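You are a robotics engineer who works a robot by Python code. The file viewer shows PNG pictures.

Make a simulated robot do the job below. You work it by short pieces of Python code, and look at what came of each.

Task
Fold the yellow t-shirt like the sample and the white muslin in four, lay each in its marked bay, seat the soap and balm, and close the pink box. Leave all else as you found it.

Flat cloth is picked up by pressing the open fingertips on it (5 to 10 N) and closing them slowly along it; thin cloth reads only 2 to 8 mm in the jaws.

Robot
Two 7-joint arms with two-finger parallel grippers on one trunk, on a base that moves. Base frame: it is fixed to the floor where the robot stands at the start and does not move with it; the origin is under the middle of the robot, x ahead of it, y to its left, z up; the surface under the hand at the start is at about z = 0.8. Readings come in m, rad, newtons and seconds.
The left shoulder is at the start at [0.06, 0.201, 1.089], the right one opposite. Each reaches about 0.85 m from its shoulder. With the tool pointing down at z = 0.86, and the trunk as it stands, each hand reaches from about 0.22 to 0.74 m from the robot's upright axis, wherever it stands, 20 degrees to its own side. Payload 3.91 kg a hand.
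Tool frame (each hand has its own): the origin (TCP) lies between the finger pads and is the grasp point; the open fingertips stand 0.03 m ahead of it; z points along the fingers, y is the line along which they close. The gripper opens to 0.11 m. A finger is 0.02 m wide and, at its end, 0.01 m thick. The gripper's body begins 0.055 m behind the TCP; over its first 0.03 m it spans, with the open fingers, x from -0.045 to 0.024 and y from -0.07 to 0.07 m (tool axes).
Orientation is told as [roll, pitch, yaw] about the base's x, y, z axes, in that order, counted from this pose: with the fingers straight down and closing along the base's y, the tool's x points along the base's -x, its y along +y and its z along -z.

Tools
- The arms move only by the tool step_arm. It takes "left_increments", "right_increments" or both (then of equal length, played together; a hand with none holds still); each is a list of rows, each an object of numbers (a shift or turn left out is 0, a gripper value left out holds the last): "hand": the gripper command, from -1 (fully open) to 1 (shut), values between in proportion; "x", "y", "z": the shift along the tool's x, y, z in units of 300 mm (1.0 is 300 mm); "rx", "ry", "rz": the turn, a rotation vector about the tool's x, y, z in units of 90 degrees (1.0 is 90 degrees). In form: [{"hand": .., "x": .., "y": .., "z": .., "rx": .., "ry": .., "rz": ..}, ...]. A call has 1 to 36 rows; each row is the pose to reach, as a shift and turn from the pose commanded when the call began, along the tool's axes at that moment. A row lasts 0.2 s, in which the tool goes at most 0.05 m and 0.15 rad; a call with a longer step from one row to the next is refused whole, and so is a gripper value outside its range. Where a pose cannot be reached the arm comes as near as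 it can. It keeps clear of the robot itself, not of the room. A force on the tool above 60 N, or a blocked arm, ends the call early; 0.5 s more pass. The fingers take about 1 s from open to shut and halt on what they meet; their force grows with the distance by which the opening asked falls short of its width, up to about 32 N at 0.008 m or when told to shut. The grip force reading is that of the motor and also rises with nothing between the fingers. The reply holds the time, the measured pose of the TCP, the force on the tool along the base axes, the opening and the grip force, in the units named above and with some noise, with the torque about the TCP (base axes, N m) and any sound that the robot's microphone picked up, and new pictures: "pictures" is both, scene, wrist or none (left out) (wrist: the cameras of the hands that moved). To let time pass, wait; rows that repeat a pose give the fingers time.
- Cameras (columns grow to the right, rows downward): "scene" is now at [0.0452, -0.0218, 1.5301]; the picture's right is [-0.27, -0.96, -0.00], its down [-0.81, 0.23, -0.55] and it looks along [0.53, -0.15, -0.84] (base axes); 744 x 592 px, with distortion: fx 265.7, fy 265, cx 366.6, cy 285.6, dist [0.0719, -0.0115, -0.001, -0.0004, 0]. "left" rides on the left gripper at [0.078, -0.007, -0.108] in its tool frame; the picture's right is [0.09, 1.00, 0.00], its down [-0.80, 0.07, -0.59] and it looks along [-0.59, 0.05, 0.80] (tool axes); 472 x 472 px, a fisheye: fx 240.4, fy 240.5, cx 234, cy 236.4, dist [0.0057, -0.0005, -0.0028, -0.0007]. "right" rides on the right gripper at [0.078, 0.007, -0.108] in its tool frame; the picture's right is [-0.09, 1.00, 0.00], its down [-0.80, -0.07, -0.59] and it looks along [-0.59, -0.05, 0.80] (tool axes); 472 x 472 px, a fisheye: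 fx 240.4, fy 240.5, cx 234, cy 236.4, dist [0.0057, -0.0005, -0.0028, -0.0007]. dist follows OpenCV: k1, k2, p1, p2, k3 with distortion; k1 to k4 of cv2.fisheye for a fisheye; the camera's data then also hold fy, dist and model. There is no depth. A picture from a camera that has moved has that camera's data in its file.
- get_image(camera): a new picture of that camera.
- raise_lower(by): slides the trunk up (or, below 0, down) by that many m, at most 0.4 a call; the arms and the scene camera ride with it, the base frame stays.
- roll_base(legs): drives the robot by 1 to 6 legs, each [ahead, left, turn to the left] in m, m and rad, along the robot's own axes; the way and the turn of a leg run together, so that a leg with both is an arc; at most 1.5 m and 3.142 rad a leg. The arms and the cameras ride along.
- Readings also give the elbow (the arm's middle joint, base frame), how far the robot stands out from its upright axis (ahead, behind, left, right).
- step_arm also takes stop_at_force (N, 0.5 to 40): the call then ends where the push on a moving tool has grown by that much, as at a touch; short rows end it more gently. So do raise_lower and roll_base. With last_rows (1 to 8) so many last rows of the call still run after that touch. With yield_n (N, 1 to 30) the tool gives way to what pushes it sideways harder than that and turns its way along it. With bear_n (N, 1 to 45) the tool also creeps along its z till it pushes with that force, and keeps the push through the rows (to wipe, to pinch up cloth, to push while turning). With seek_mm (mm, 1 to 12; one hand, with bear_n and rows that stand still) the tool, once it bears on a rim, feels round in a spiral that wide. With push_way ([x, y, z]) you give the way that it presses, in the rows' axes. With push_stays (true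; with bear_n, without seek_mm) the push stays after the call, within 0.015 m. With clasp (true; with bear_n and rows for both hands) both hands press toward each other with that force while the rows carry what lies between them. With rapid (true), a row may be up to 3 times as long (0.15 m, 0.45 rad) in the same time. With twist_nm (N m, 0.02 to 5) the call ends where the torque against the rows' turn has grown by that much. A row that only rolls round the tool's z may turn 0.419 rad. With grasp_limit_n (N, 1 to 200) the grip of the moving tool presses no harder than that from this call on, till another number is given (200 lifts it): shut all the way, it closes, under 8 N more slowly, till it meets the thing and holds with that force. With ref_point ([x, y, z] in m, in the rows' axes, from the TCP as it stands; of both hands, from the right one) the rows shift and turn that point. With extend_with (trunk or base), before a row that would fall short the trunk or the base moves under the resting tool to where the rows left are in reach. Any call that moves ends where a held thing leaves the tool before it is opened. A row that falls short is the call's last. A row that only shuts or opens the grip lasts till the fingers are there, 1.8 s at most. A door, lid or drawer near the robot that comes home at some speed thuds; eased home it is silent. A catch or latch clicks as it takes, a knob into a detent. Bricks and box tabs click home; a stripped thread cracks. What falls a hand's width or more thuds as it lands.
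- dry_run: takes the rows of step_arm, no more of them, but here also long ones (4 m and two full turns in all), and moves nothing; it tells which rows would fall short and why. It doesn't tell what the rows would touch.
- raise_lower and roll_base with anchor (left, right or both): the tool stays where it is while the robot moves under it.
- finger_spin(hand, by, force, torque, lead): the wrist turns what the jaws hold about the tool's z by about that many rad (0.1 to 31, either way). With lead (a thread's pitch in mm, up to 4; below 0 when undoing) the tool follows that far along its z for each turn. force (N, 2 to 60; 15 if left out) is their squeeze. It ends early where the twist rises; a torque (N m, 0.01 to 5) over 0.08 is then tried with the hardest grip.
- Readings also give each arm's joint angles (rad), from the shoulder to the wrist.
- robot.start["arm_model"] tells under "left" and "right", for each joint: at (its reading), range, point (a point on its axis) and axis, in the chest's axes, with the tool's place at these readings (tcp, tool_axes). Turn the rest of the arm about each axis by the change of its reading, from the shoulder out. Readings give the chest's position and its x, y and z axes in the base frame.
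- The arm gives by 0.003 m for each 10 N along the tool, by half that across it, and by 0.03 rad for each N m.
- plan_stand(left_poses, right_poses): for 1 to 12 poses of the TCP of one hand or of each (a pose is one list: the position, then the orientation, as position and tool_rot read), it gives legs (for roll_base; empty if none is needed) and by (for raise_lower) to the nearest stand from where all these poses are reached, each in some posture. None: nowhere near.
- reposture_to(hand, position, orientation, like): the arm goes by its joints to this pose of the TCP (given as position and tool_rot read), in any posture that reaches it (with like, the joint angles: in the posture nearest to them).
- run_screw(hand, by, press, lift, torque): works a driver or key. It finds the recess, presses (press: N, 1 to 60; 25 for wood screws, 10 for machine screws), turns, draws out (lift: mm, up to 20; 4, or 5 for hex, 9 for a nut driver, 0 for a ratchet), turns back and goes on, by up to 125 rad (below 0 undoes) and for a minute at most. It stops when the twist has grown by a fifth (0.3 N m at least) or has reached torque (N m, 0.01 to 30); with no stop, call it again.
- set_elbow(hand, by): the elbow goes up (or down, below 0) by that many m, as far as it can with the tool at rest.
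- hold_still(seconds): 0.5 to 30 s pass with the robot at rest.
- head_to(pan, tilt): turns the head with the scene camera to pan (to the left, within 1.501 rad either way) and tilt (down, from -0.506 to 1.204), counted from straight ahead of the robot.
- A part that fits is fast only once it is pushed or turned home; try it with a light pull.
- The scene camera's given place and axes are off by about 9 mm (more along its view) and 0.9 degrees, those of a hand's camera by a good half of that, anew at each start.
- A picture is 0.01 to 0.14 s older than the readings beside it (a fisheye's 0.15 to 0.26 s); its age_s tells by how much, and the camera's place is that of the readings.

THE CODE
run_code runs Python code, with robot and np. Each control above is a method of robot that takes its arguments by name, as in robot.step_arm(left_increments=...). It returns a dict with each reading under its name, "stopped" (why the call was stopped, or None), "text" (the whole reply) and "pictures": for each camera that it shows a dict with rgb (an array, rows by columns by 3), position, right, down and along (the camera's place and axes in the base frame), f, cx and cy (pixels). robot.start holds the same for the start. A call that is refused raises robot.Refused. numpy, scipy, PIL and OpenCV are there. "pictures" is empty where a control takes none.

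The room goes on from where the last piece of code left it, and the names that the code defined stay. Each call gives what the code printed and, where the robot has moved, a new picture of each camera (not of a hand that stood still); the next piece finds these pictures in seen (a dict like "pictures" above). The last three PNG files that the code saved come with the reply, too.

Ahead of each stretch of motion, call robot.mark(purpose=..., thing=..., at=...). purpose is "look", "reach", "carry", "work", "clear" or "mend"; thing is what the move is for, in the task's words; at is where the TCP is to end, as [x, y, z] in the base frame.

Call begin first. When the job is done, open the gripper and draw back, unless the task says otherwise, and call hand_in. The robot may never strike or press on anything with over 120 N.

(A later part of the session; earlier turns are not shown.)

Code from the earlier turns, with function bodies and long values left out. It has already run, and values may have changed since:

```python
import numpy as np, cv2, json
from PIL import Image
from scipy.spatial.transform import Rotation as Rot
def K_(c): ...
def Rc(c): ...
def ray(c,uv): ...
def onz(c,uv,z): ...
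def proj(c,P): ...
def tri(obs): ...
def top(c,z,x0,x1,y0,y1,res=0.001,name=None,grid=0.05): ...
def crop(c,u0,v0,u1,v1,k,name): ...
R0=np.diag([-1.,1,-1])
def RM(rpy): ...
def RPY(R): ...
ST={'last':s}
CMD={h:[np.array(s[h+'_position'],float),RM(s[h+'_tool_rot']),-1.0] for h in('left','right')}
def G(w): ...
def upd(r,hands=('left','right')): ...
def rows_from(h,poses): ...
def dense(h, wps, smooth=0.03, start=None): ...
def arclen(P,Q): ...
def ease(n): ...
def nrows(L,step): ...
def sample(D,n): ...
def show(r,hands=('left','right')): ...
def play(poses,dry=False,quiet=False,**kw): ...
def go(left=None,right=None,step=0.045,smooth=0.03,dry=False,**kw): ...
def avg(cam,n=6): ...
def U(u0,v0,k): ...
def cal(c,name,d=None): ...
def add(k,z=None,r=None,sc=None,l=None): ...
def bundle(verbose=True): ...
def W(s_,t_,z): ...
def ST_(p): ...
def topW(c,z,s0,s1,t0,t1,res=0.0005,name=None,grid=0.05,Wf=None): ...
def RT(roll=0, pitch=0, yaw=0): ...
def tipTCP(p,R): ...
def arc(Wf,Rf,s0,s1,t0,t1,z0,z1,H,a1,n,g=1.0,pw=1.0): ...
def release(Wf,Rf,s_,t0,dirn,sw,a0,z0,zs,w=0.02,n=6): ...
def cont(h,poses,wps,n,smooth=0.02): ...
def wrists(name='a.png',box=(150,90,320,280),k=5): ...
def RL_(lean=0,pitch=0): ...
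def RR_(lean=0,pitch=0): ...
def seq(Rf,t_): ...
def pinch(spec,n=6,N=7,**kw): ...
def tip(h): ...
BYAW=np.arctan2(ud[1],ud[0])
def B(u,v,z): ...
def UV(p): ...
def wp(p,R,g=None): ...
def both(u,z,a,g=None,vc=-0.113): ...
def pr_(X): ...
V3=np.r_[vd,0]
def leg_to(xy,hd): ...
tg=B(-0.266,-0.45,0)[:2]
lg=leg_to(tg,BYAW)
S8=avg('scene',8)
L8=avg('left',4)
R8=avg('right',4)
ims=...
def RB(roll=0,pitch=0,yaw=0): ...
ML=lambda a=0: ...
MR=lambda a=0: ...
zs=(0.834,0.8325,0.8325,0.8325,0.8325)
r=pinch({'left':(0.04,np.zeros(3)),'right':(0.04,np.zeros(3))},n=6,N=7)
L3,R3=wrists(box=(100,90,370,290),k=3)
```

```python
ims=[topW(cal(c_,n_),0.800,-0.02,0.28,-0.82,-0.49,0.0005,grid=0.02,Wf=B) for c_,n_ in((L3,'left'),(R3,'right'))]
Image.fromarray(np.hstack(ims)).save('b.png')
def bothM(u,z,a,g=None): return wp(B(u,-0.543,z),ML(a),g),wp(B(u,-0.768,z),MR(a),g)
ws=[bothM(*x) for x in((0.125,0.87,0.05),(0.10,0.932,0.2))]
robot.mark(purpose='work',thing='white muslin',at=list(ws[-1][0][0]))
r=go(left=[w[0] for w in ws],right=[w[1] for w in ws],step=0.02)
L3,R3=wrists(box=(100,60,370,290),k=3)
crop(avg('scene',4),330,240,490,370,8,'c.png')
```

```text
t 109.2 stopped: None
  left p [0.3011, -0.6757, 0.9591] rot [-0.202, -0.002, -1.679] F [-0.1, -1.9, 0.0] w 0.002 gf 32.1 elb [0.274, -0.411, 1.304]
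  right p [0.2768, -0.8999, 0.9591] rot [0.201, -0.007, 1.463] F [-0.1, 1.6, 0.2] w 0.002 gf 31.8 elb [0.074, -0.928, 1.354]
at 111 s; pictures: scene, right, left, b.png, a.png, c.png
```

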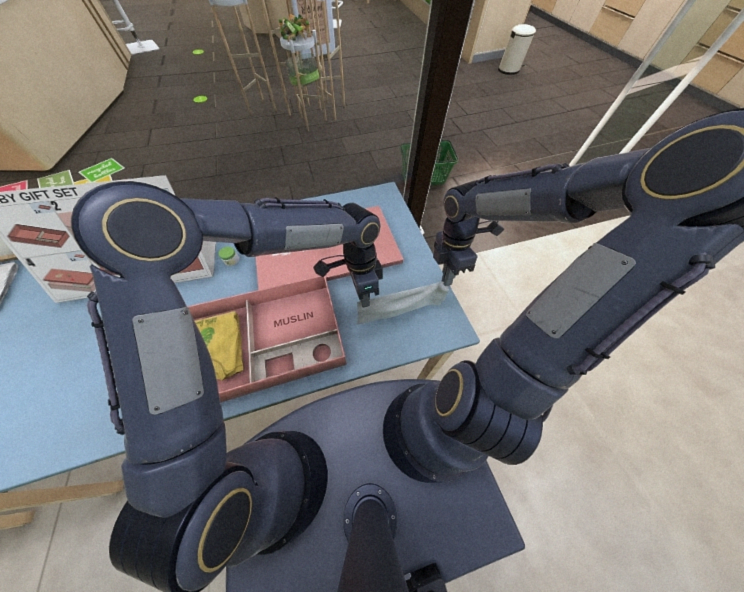

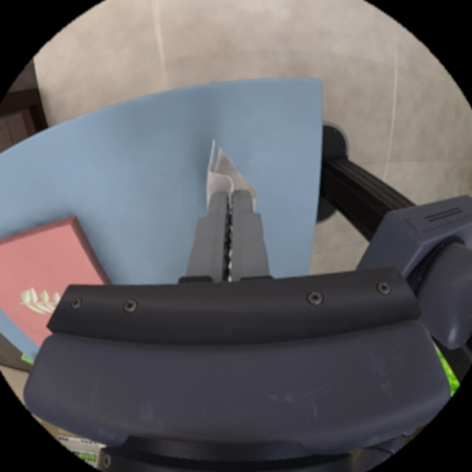

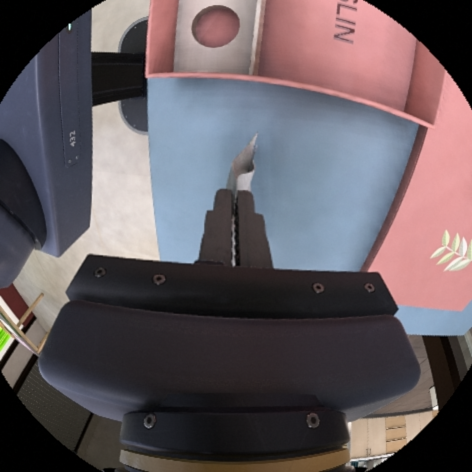

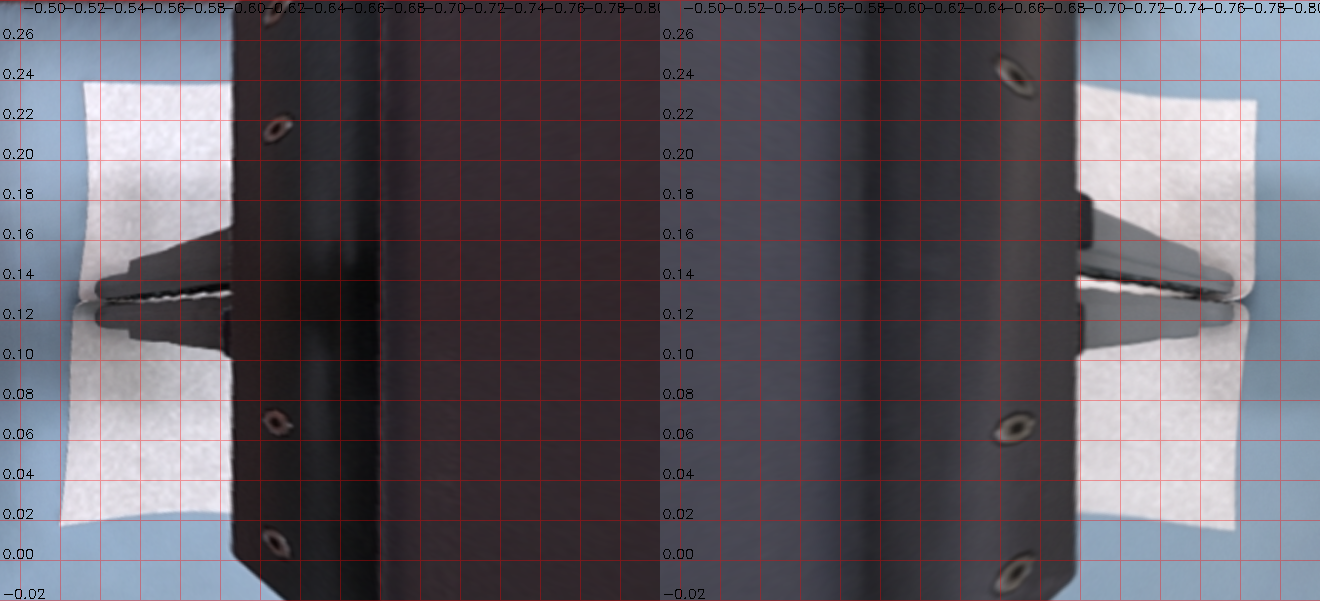

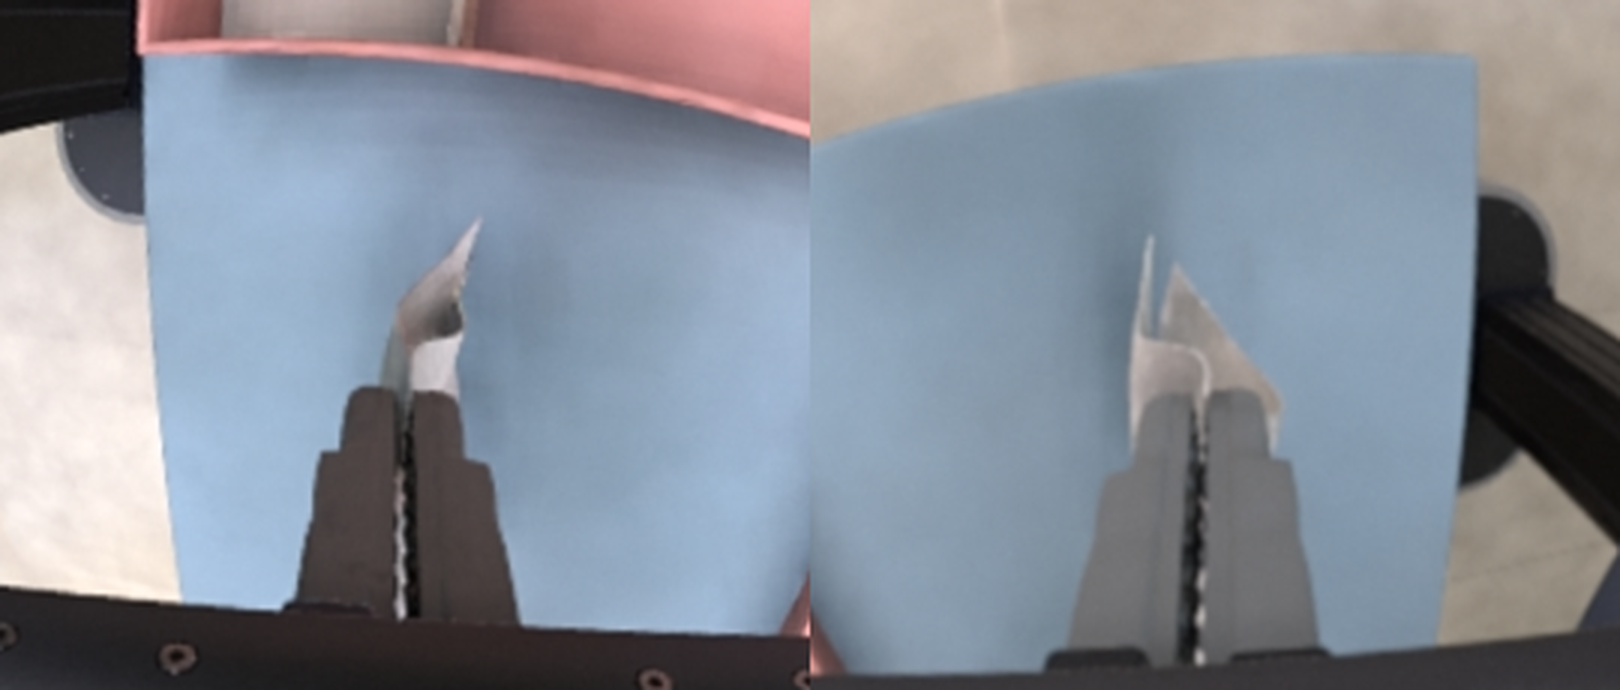

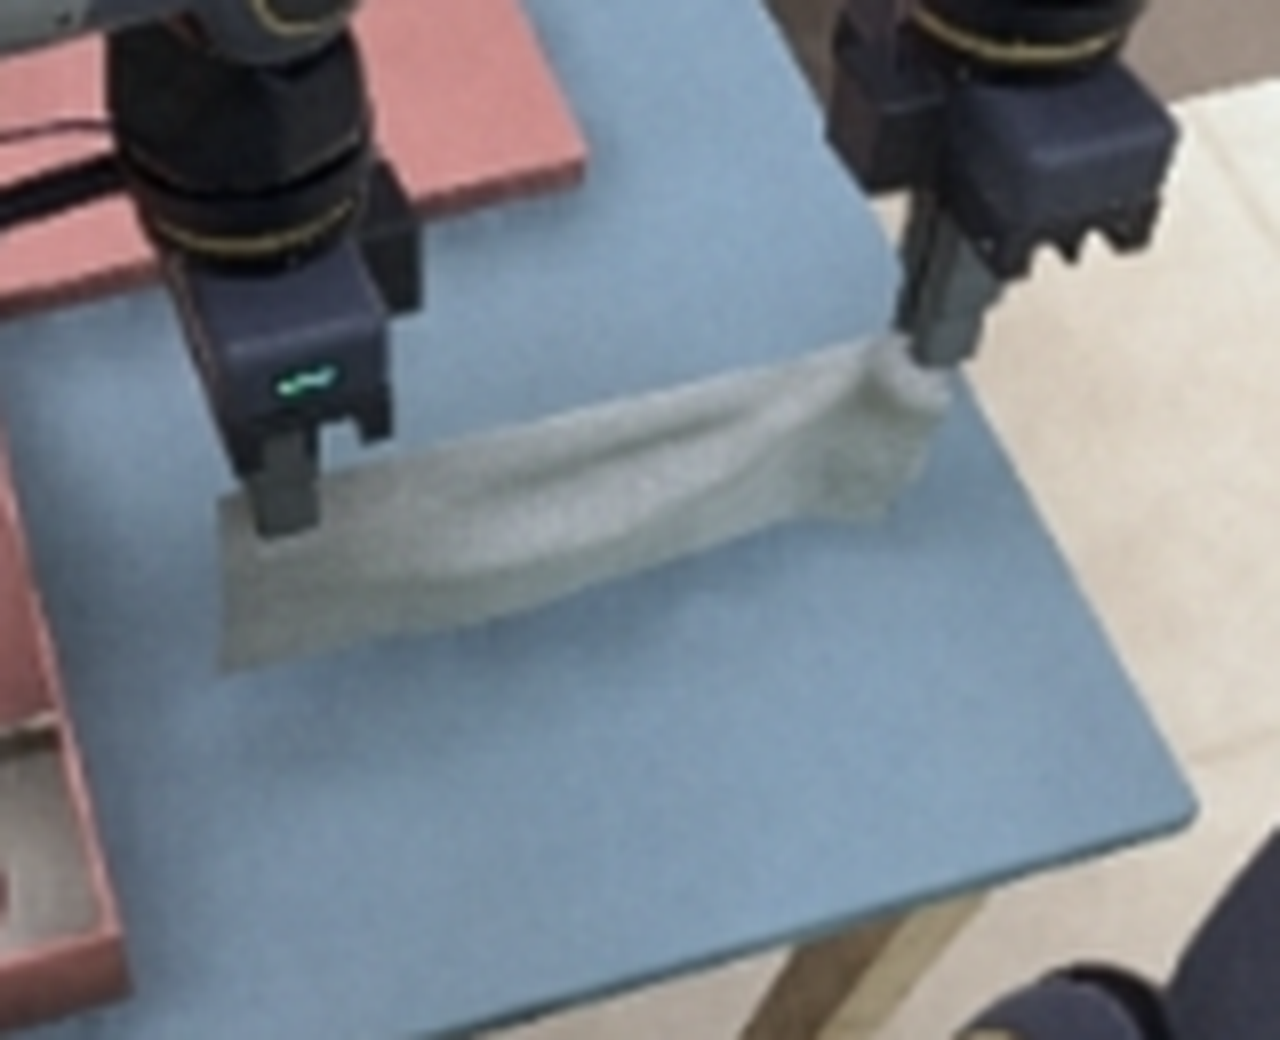

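```python
def bothM(u,z,a,g=None): return wp(B(u,-0.5435,z),ML(a),g),wp(B(u,-0.7665,z),MR(a),g)
ws=[bothM(*x) for x in((0.10,0.910,0.28),(0.137,0.897,0.38),(0.182,0.860,0.5),(0.218,0.815,0.62))]
r=go(left=[w[0] for w in ws],right=[w[1] for w in ws],step=0.018,smooth=0.012,dry=True)
robot.mark(purpose='work',thing='white muslin',at=list(ws[-1][0][0]))
r=go(left=[w[0] for w in ws],right=[w[1] for w in ws],step=0.018,smooth=0.012)
L3,R3=wrists(box=(80,60,390,290),k=3)
S9=avg('scene',4);topW(cal(S9,'scene'),0.802,0.02,0.30,-0.83,-0.48,0.0004,'c.png',grid=0.02,Wf=B);
```

```text
every row is in reach
t 113.6 stopped: None
  left p [0.4298, -0.6904, 0.8363] rot [-0.62, 0.007, -1.679] F [0.4, -0.4, 0.6] w 0.002 gf 32.1 elb [0.318, -0.505, 1.078]
  right p [0.4054, -0.9116, 0.8374] rot [0.619, -0.004, 1.464] F [-0.1, 0.4, 0.4] w 0.002 gf 31.8 elb [0.2569, -0.923, 1.167]
at 114 s; pictures: scene, right, left, a.png, c.png
```

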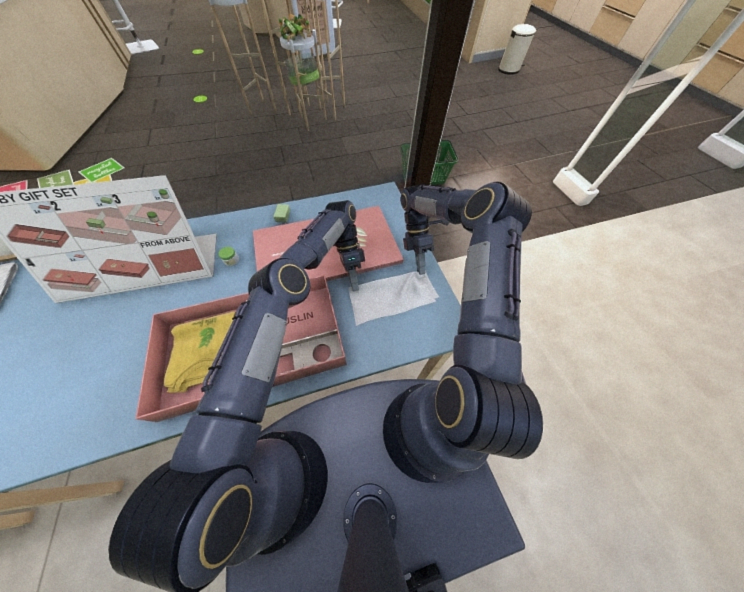

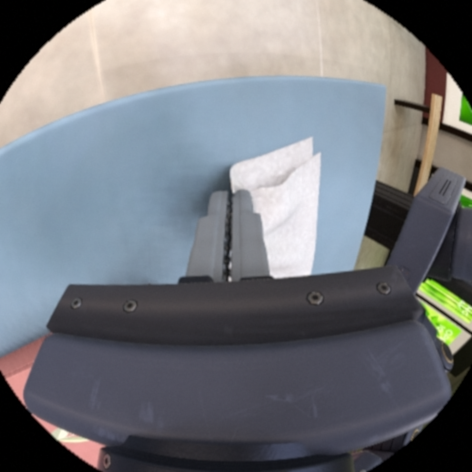

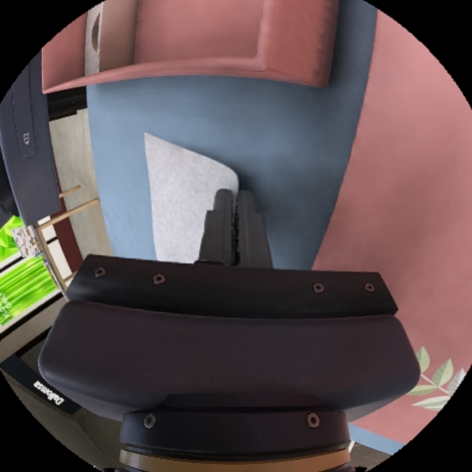

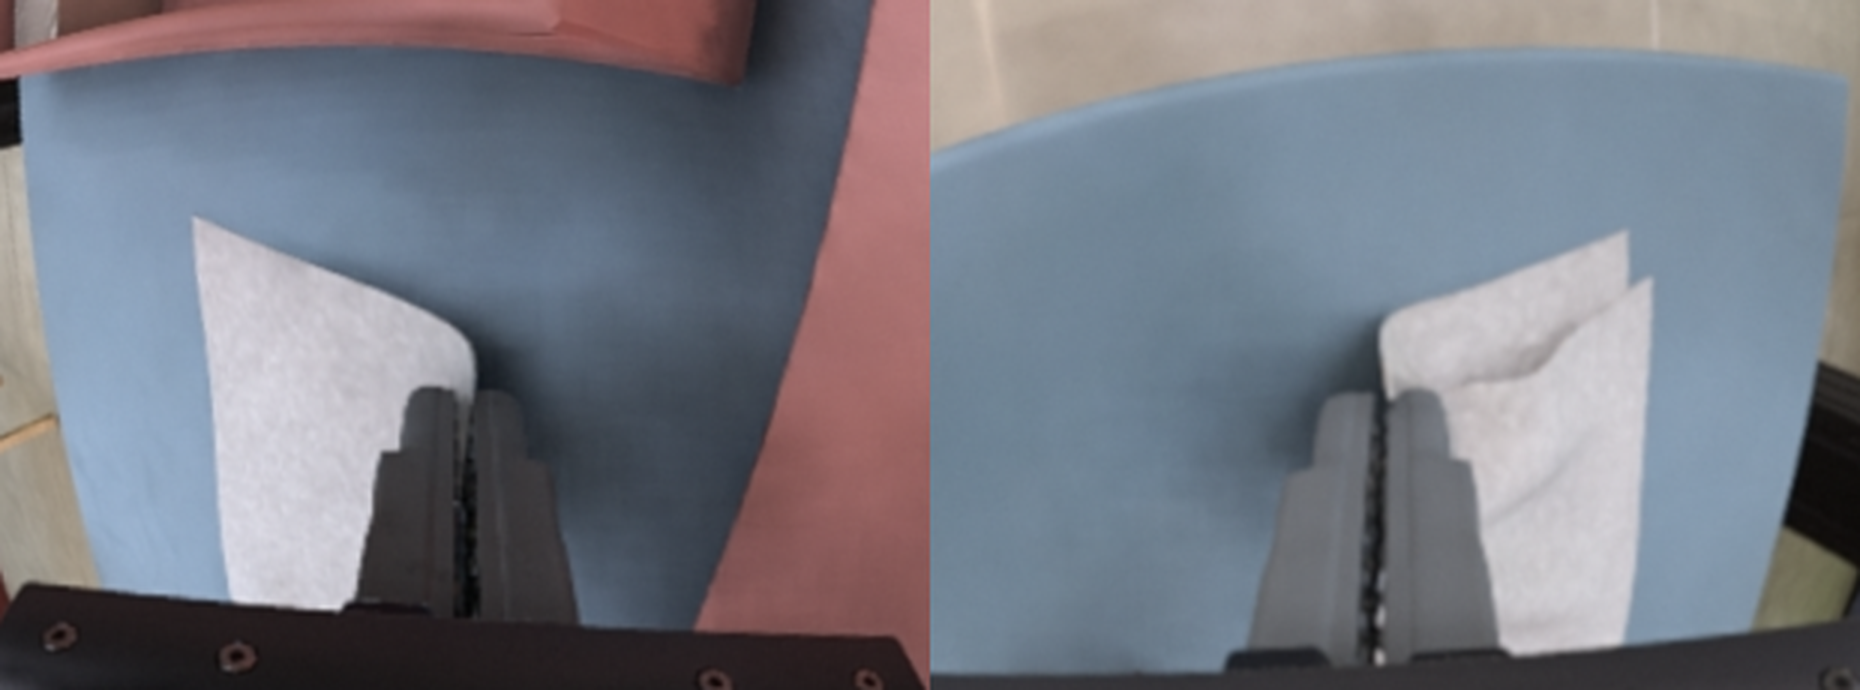

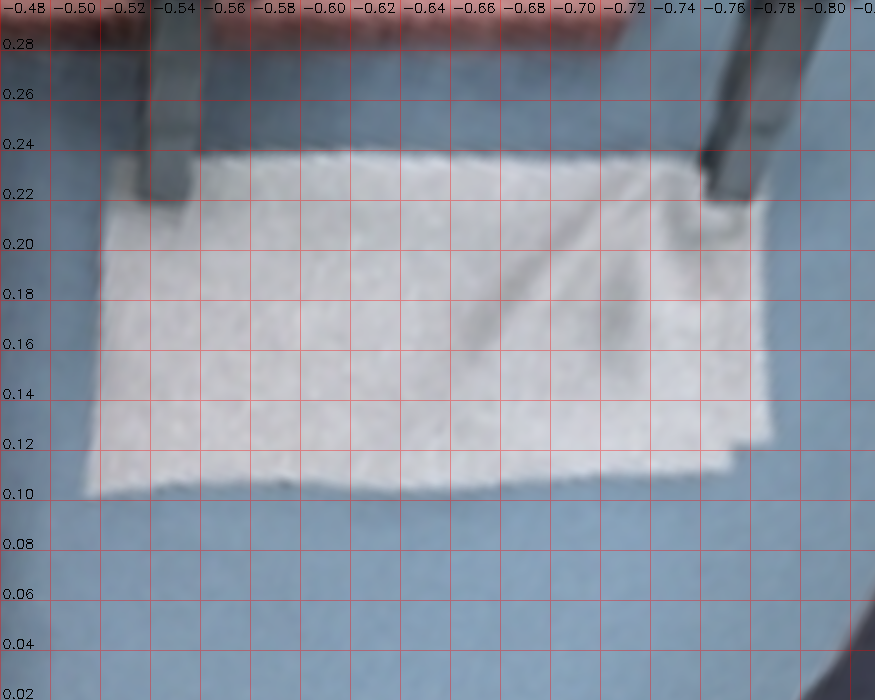

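```python
FL=lambda a=0,ln=0:RB(0,0,0)@np.eye(3) if False else Rot.from_euler('z',BYAW).as_matrix()@Rot.from_euler('yx',[ln,-a]).as_matrix()@Rot.from_euler('z',-np.pi).as_matrix()@R0
NR=lambda a=0,ln=0:Rot.from_euler('z',BYAW).as_matrix()@Rot.from_euler('yx',[-ln,-a]).as_matrix()@R0
print(FL(0.5,0.1)[:,2],NR(0.5,0.1)[:,2])
for half,ln in((0.05,0),(0.047,0),(0.047,0.08)):
    seqv=[(-0.652,0.86,0),(-0.652,0.802,0),(-0.652,0.93,0),(-0.55,1.0,0),(-0.42,1.0,0.1),(-0.42,0.92,0.25),(-0.35,0.87,0.45),(-0.30,0.82,0.55)]
    tl_=[wp(B(0.24,-0.56,0.88),RB(0,0.2,-2.0),-0.3)]+[wp(B(0.172+half,v,z),FL(a,ln),1) for v,z,a in seqv]
    tr_=[wp(B(0.2,-0.77,0.88),RB(0,0.2,1.0),-0.3)]+[wp(B(0.172-half,v,z),NR(a,ln),1) for v,z,a in seqv]
    print(half,ln);play({'left':tl_,'right':tr_},dry=True)
```

```text
[-0.1505 -0.4635 -0.8732] [ 0.048  -0.485  -0.8732]
0.05 0
right hand would fall short: row 9 (row 9: the arm would meet the other arm; short by 0.018 m and 0.017 rad; the last pose is in reach with the trunk moved by -0.05 m; with extend_with the robot looks for a place from which the rows are in reach)
0.047 0
right hand would fall short: row 8, 9 (row 8: the arm would meet the other arm; short by 0.014 m and 0.035 rad; the last pose is in reach with the trunk moved by -0.05 m; with extend_with the robot looks for a place from which the rows are in reach)
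0.047 0.08
every row is in reach
at 114 s; pictures: scene
```

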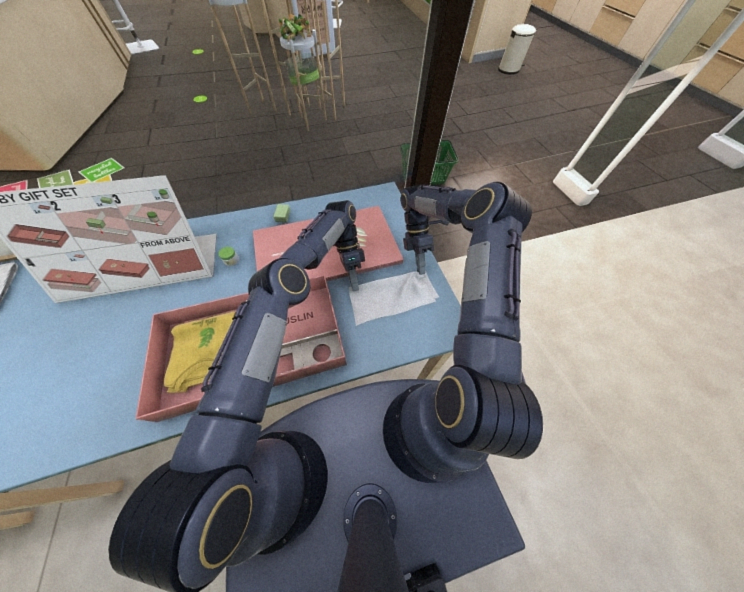

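```python
rows=[bothM(*x) for x in((0.218,0.817,0.62,G(.018)),(0.219,0.8185,0.62,G(.018)),(0.220,0.820,0.62,G(.018)),(0.228,0.829,0.60,G(.018)),(0.240,0.846,0.55,G(.02)))]
pl=cont('left',[w[0] for w in rows],[wp(B(0.255,-0.56,0.895),RB(0,0.25,-1.9),G(.03)),wp(B(0.25,-0.62,0.91),RB(0,0.05,-2.8),G(.045)),wp(B(0.222,-0.652,0.895),FL(),G(.045))],14)
pr=cont('right',[w[1] for w in rows],[wp(B(0.22,-0.77,0.895),RB(0,0.25,1.25),G(.03)),wp(B(0.11,-0.72,0.91),RB(0,0.05,0.35),G(.045)),wp(B(0.122,-0.652,0.895),NR(),G(.045))],14)
r=play({'left':pl,'right':pr},dry=True)
if 'every row' in r['text']:
    robot.mark(purpose='clear',thing='white muslin',at=list(pl[-1][0]))
    r=play({'left':pl,'right':pr})
    S9=avg('scene',4);L9=avg('left',4);R9=avg('right',4)
    ims=[topW(cal(c_,n_),0.802,0.06,0.28,-0.81,-0.49,0.0004,grid=0.02,Wf=B) for c_,n_ in((L9,'left'),(R9,'right'),(S9,'scene'))]
    Image.fromarray(np.vstack([np.hstack(ims[:2]),np.hstack([ims[2],ims[2]*0])])).save('a.png')
```

```text
every row is in reach
t 118.0 stopped: None
  left p [0.4043, -0.7969, 0.9217] rot [-0.004, 0.004, 3.035] F [0.3, 0.1, 0.4] w 0.044 gf 0.0 elb [0.29, -0.516, 1.2]
  right p [0.3044, -0.7868, 0.9233] rot [0.005, 0.002, -0.107] F [0.2, -0.7, -0.3] w 0.0449 gf 0.0 elb [0.1231, -0.867, 1.369]
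at 118 s; pictures: scene, right, left, a.png
```

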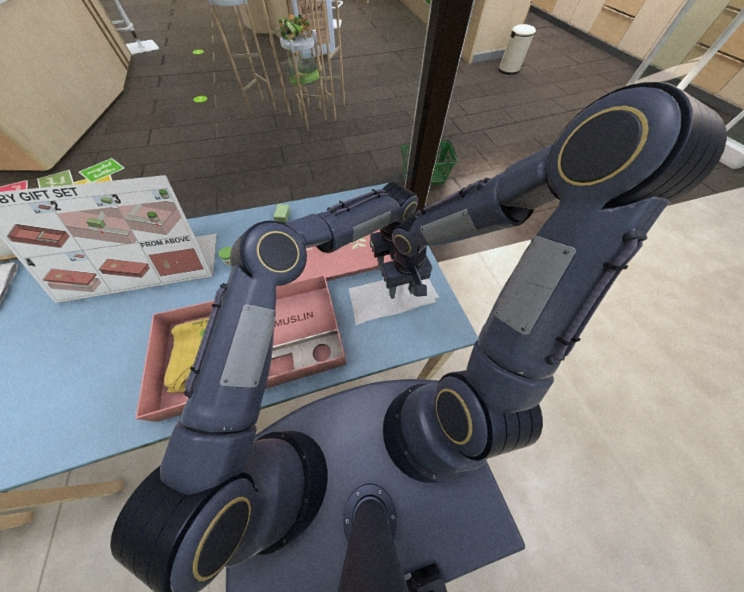

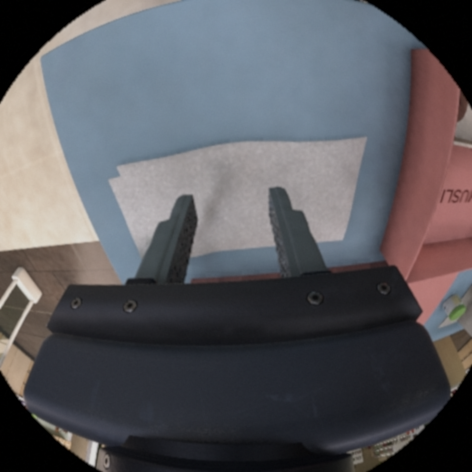

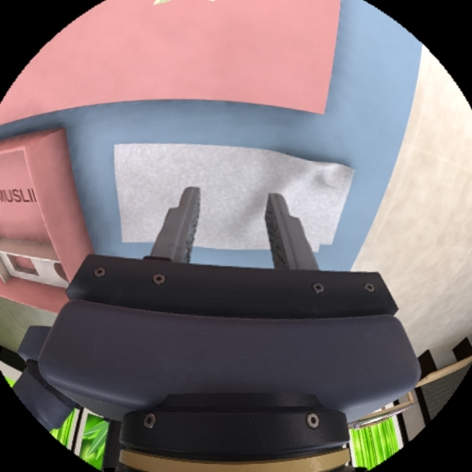

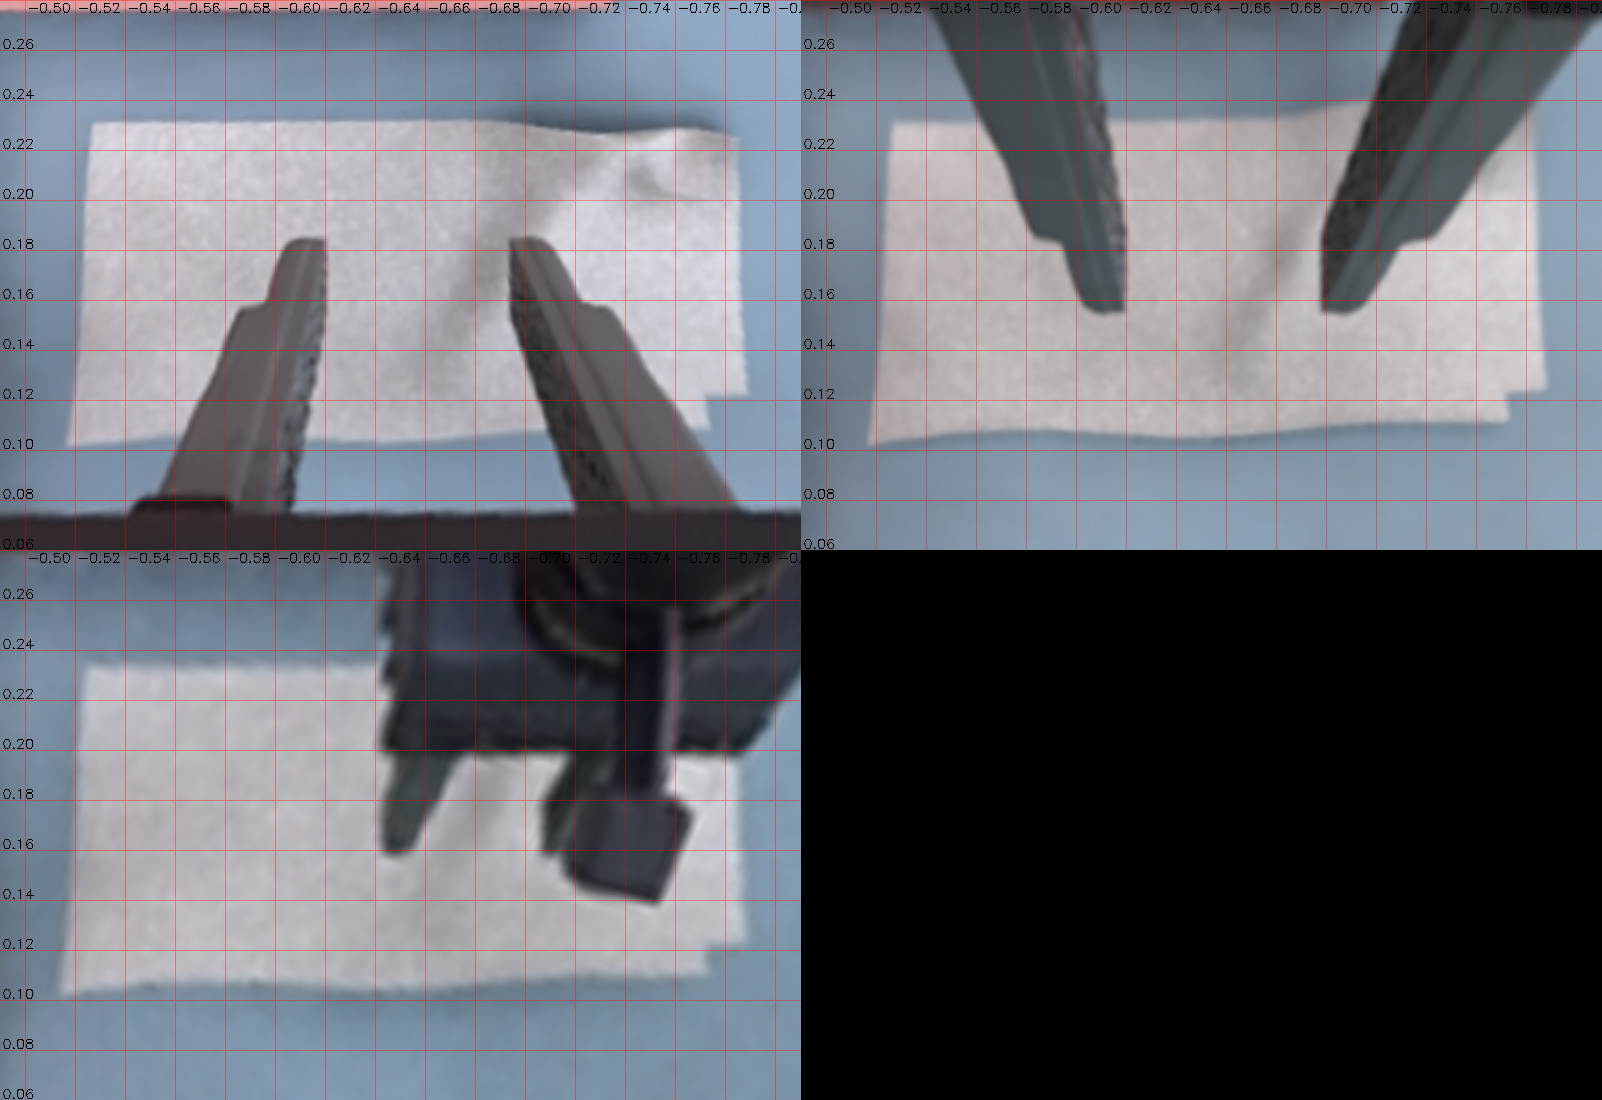

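```python
robot.mark(purpose='reach',thing='white muslin',at=list(B(0.218,-0.656,0.832)))
r=go(left=[(B(0.218,-0.6555,0.839),FL(),G(.042))],right=[(B(0.1225,-0.6505,0.839),NR(),G(.042))],quiet=True)
zs=(0.835,0.8335,0.8335,0.8335,0.8335)
r=play({'left':[(B(0.218,-0.6555,z),FL(),G(.042)) for z in zs],'right':[(B(0.1225,-0.6505,z),NR(),G(.042)) for z in zs]},bear_n=7)
robot.mark(purpose='work',thing='white muslin',at=list(B(0.218,-0.648,0.832)))
r=pinch({'left':(0.042,V3*0.008),'right':(0.042,V3*0.008)},n=7,N=7)
L3,R3=wrists(box=(60,90,410,290),k=2)
ims=[topW(cal(c_,n_),0.802,0.06,0.28,-0.81,-0.49,0.0004,grid=0.02,Wf=B) for c_,n_ in((L3,'left'),(R3,'right'))]
Image.fromarray(np.hstack(ims)).save('b.png')
for h in CMD: print(h,UV(tip(h)),tip(h)[2])
```

```text
t 120.2 stopped: None
  left p [0.4001, -0.8, 0.8316] rot [-0.002, 0.002, 3.035] F [-0.5, 1.5, 7.9] w 0.041 gf 0.0 elb [0.295, -0.5299, 1.152]
  right p [0.3055, -0.7847, 0.8318] rot [0.002, 0.0, -0.106] F [-1.3, -0.4, 8.1] w 0.0419 gf 0.5 elb [0.2, -0.855, 1.32]
t 123.0 stopped: None
  left p [0.4007, -0.7921, 0.8317] rot [0.003, 0.0, 3.033] F [-0.6, -0.3, 6.3] w 0.0015 gf 32.0 elb [0.299, -0.522, 1.158]
  right p [0.307, -0.7765, 0.8318] rot [0.002, -0.005, -0.106] F [0.2, -1.5, 7.5] w 0.002 gf 31.7 elb [0.203, -0.848, 1.321]
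left [ 0.2173 -0.6479] 0.8017001349998988
right [ 0.1226 -0.6423] 0.8018004349984488
at 123 s; pictures: scene, right, left, a.png, b.png
```

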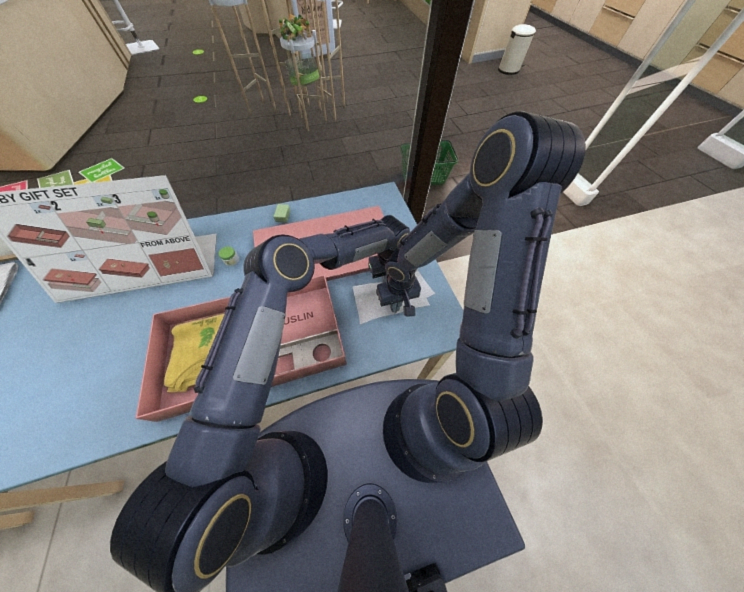

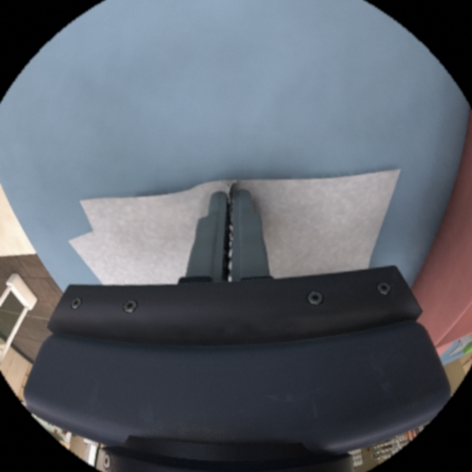

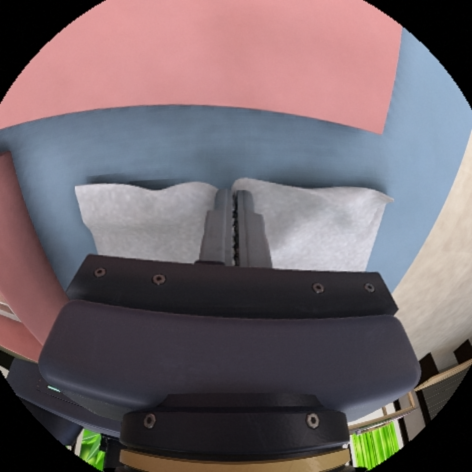

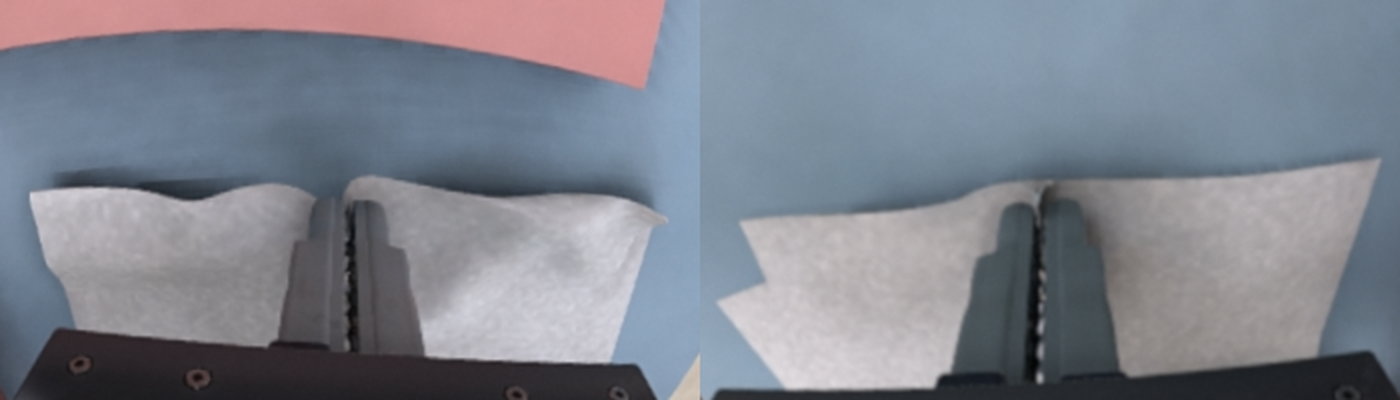

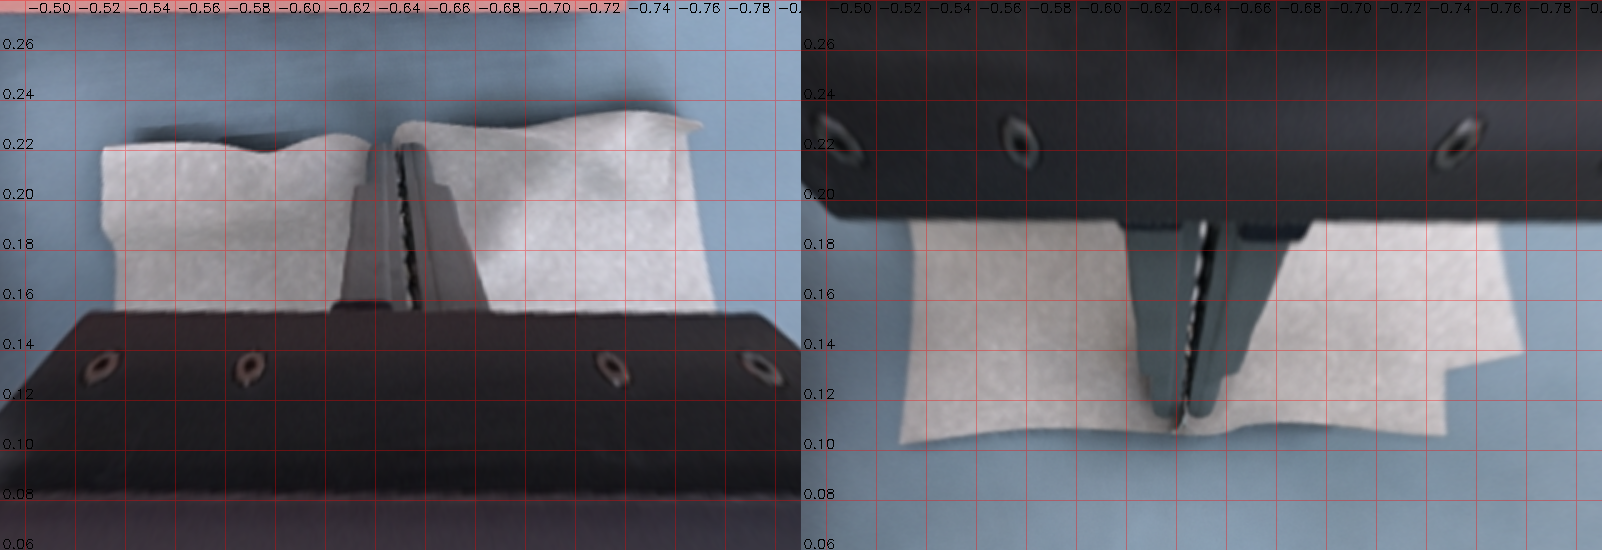

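```python
La=avg('left',10);Ra=avg('right',10)
def enh(im):
    im=im.astype(float);lo,hi=np.percentile(im,1),np.percentile(im,99.5);return np.clip((im-lo)/(hi-lo)*255,0,255).astype(np.uint8)
crop(enh(Ra['rgb'][160:230,170:300]),0,0,130,70,12,'a.png');crop(enh(La['rgb'][160:230,170:300]),0,0,130,70,12,'b.png')
crop(enh(avg('scene',10)['rgb'][265:330,345:445]),0,0,100,65,14,'c.png')
```

```text
at 123 s; pictures: a.png, b.png, c.png
```

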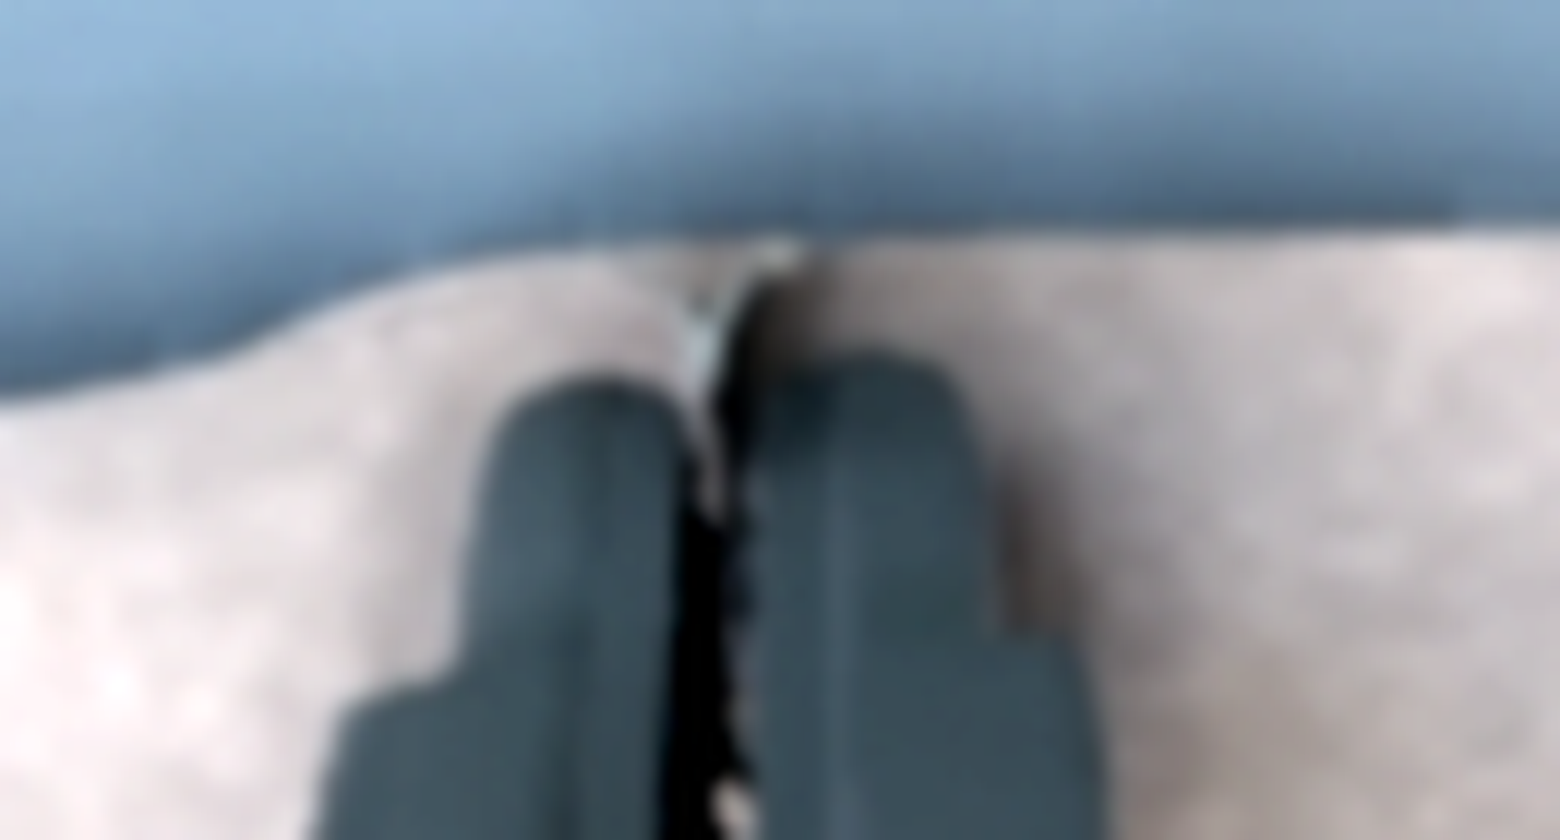

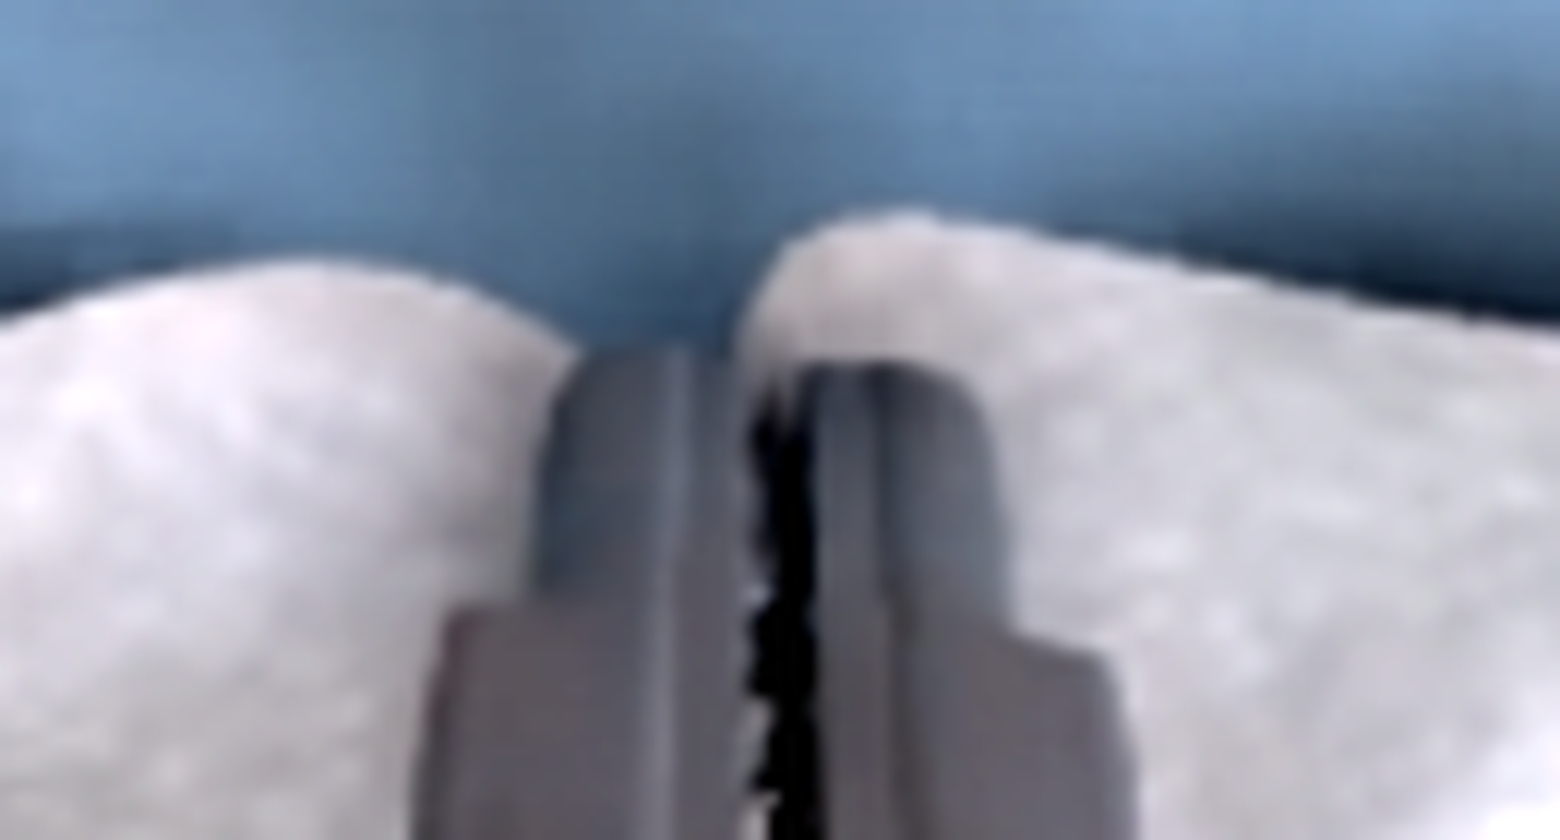

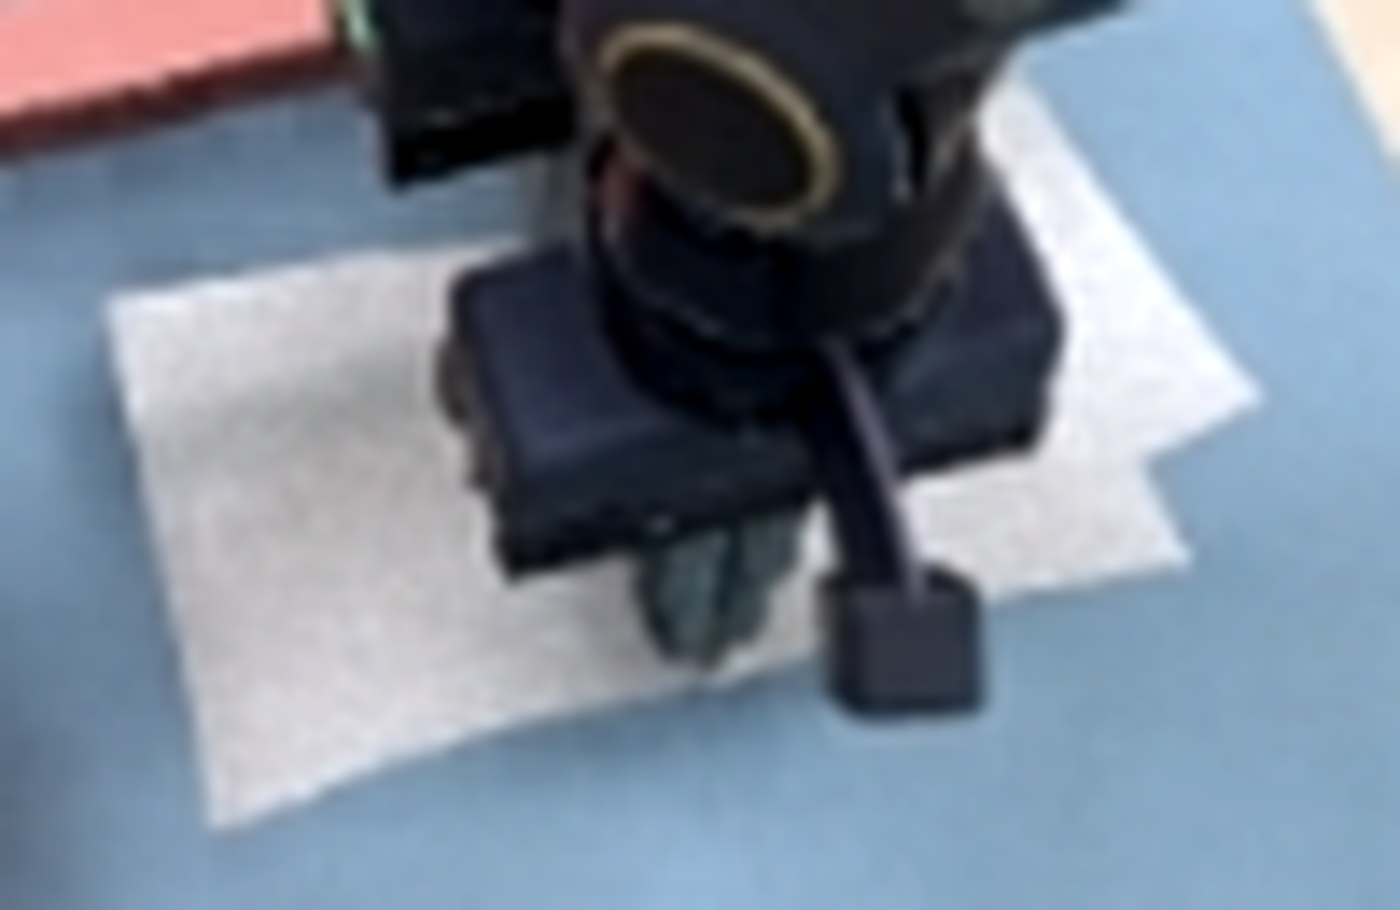

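```python
robot.mark(purpose='mend',thing='white muslin',at=list(B(0.134,-0.647,0.832)))
p,R,_=CMD['right']
r=play({'right':[(p-V3*0.004*i/5+np.array([0,0,0.0008]),R,G(w)) for i,w in enumerate((0.012,0.02,0.028,0.035,0.041,0.041,0.041))]})
uL,vL=UV(tip('left'))
pl=[wp(B(uL,vL,z),FL(0,ln),1) for z,ln in((0.804,0.04),(0.807,0.09),(0.809,0.14),(0.809,0.14))]
pr=[(B(0.1225,-0.6463,0.838),NR(),G(.041)),(B(0.126,-0.6463,0.842),NR(),G(.056)),(B(0.132,-0.6463,0.842),NR(),G(.056)),(B(0.133,-0.6463,0.840),NR(),G(.056))]
r=play({'left':pl,'right':pr},dry=True)
r=play({'left':pl,'right':pr})
L3,R3=wrists(box=(60,90,410,290),k=2)
ims=[topW(cal(c_,n_),0.802,0.06,0.28,-0.81,-0.49,0.0004,grid=0.02,Wf=B) for c_,n_ in((L3,'left'),(R3,'right'))]
Image.fromarray(np.hstack(ims)).save('b.png')
crop(enh(avg('right',6)['rgb'][140:280,140:330]),0,0,190,140,8,'c.png')
```

```text
t 126.0 stopped: None
  right p [0.3061, -0.781, 0.8319] rot [0.005, -0.005, -0.105] F [0.6, 1.2, 4.2] w 0.0406 gf 0.0 elb [0.201, -0.852, 1.321]
every row is in reach
t 127.0 stopped: None
  left p [0.4047, -0.792, 0.8358] rot [-0.005, -0.141, 3.035] F [0.2, 0.0, 0.1] w 0.0015 gf 31.4 elb [0.299, -0.53, 1.133]
  right p [0.3171, -0.7818, 0.8379] rot [0.0, 0.005, -0.105] F [-0.1, 0.0, -0.1] w 0.0556 gf 0.1 elb [0.2, -0.856, 1.321]
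at 127 s; pictures: scene, right, left, a.png, b.png, c.png
```

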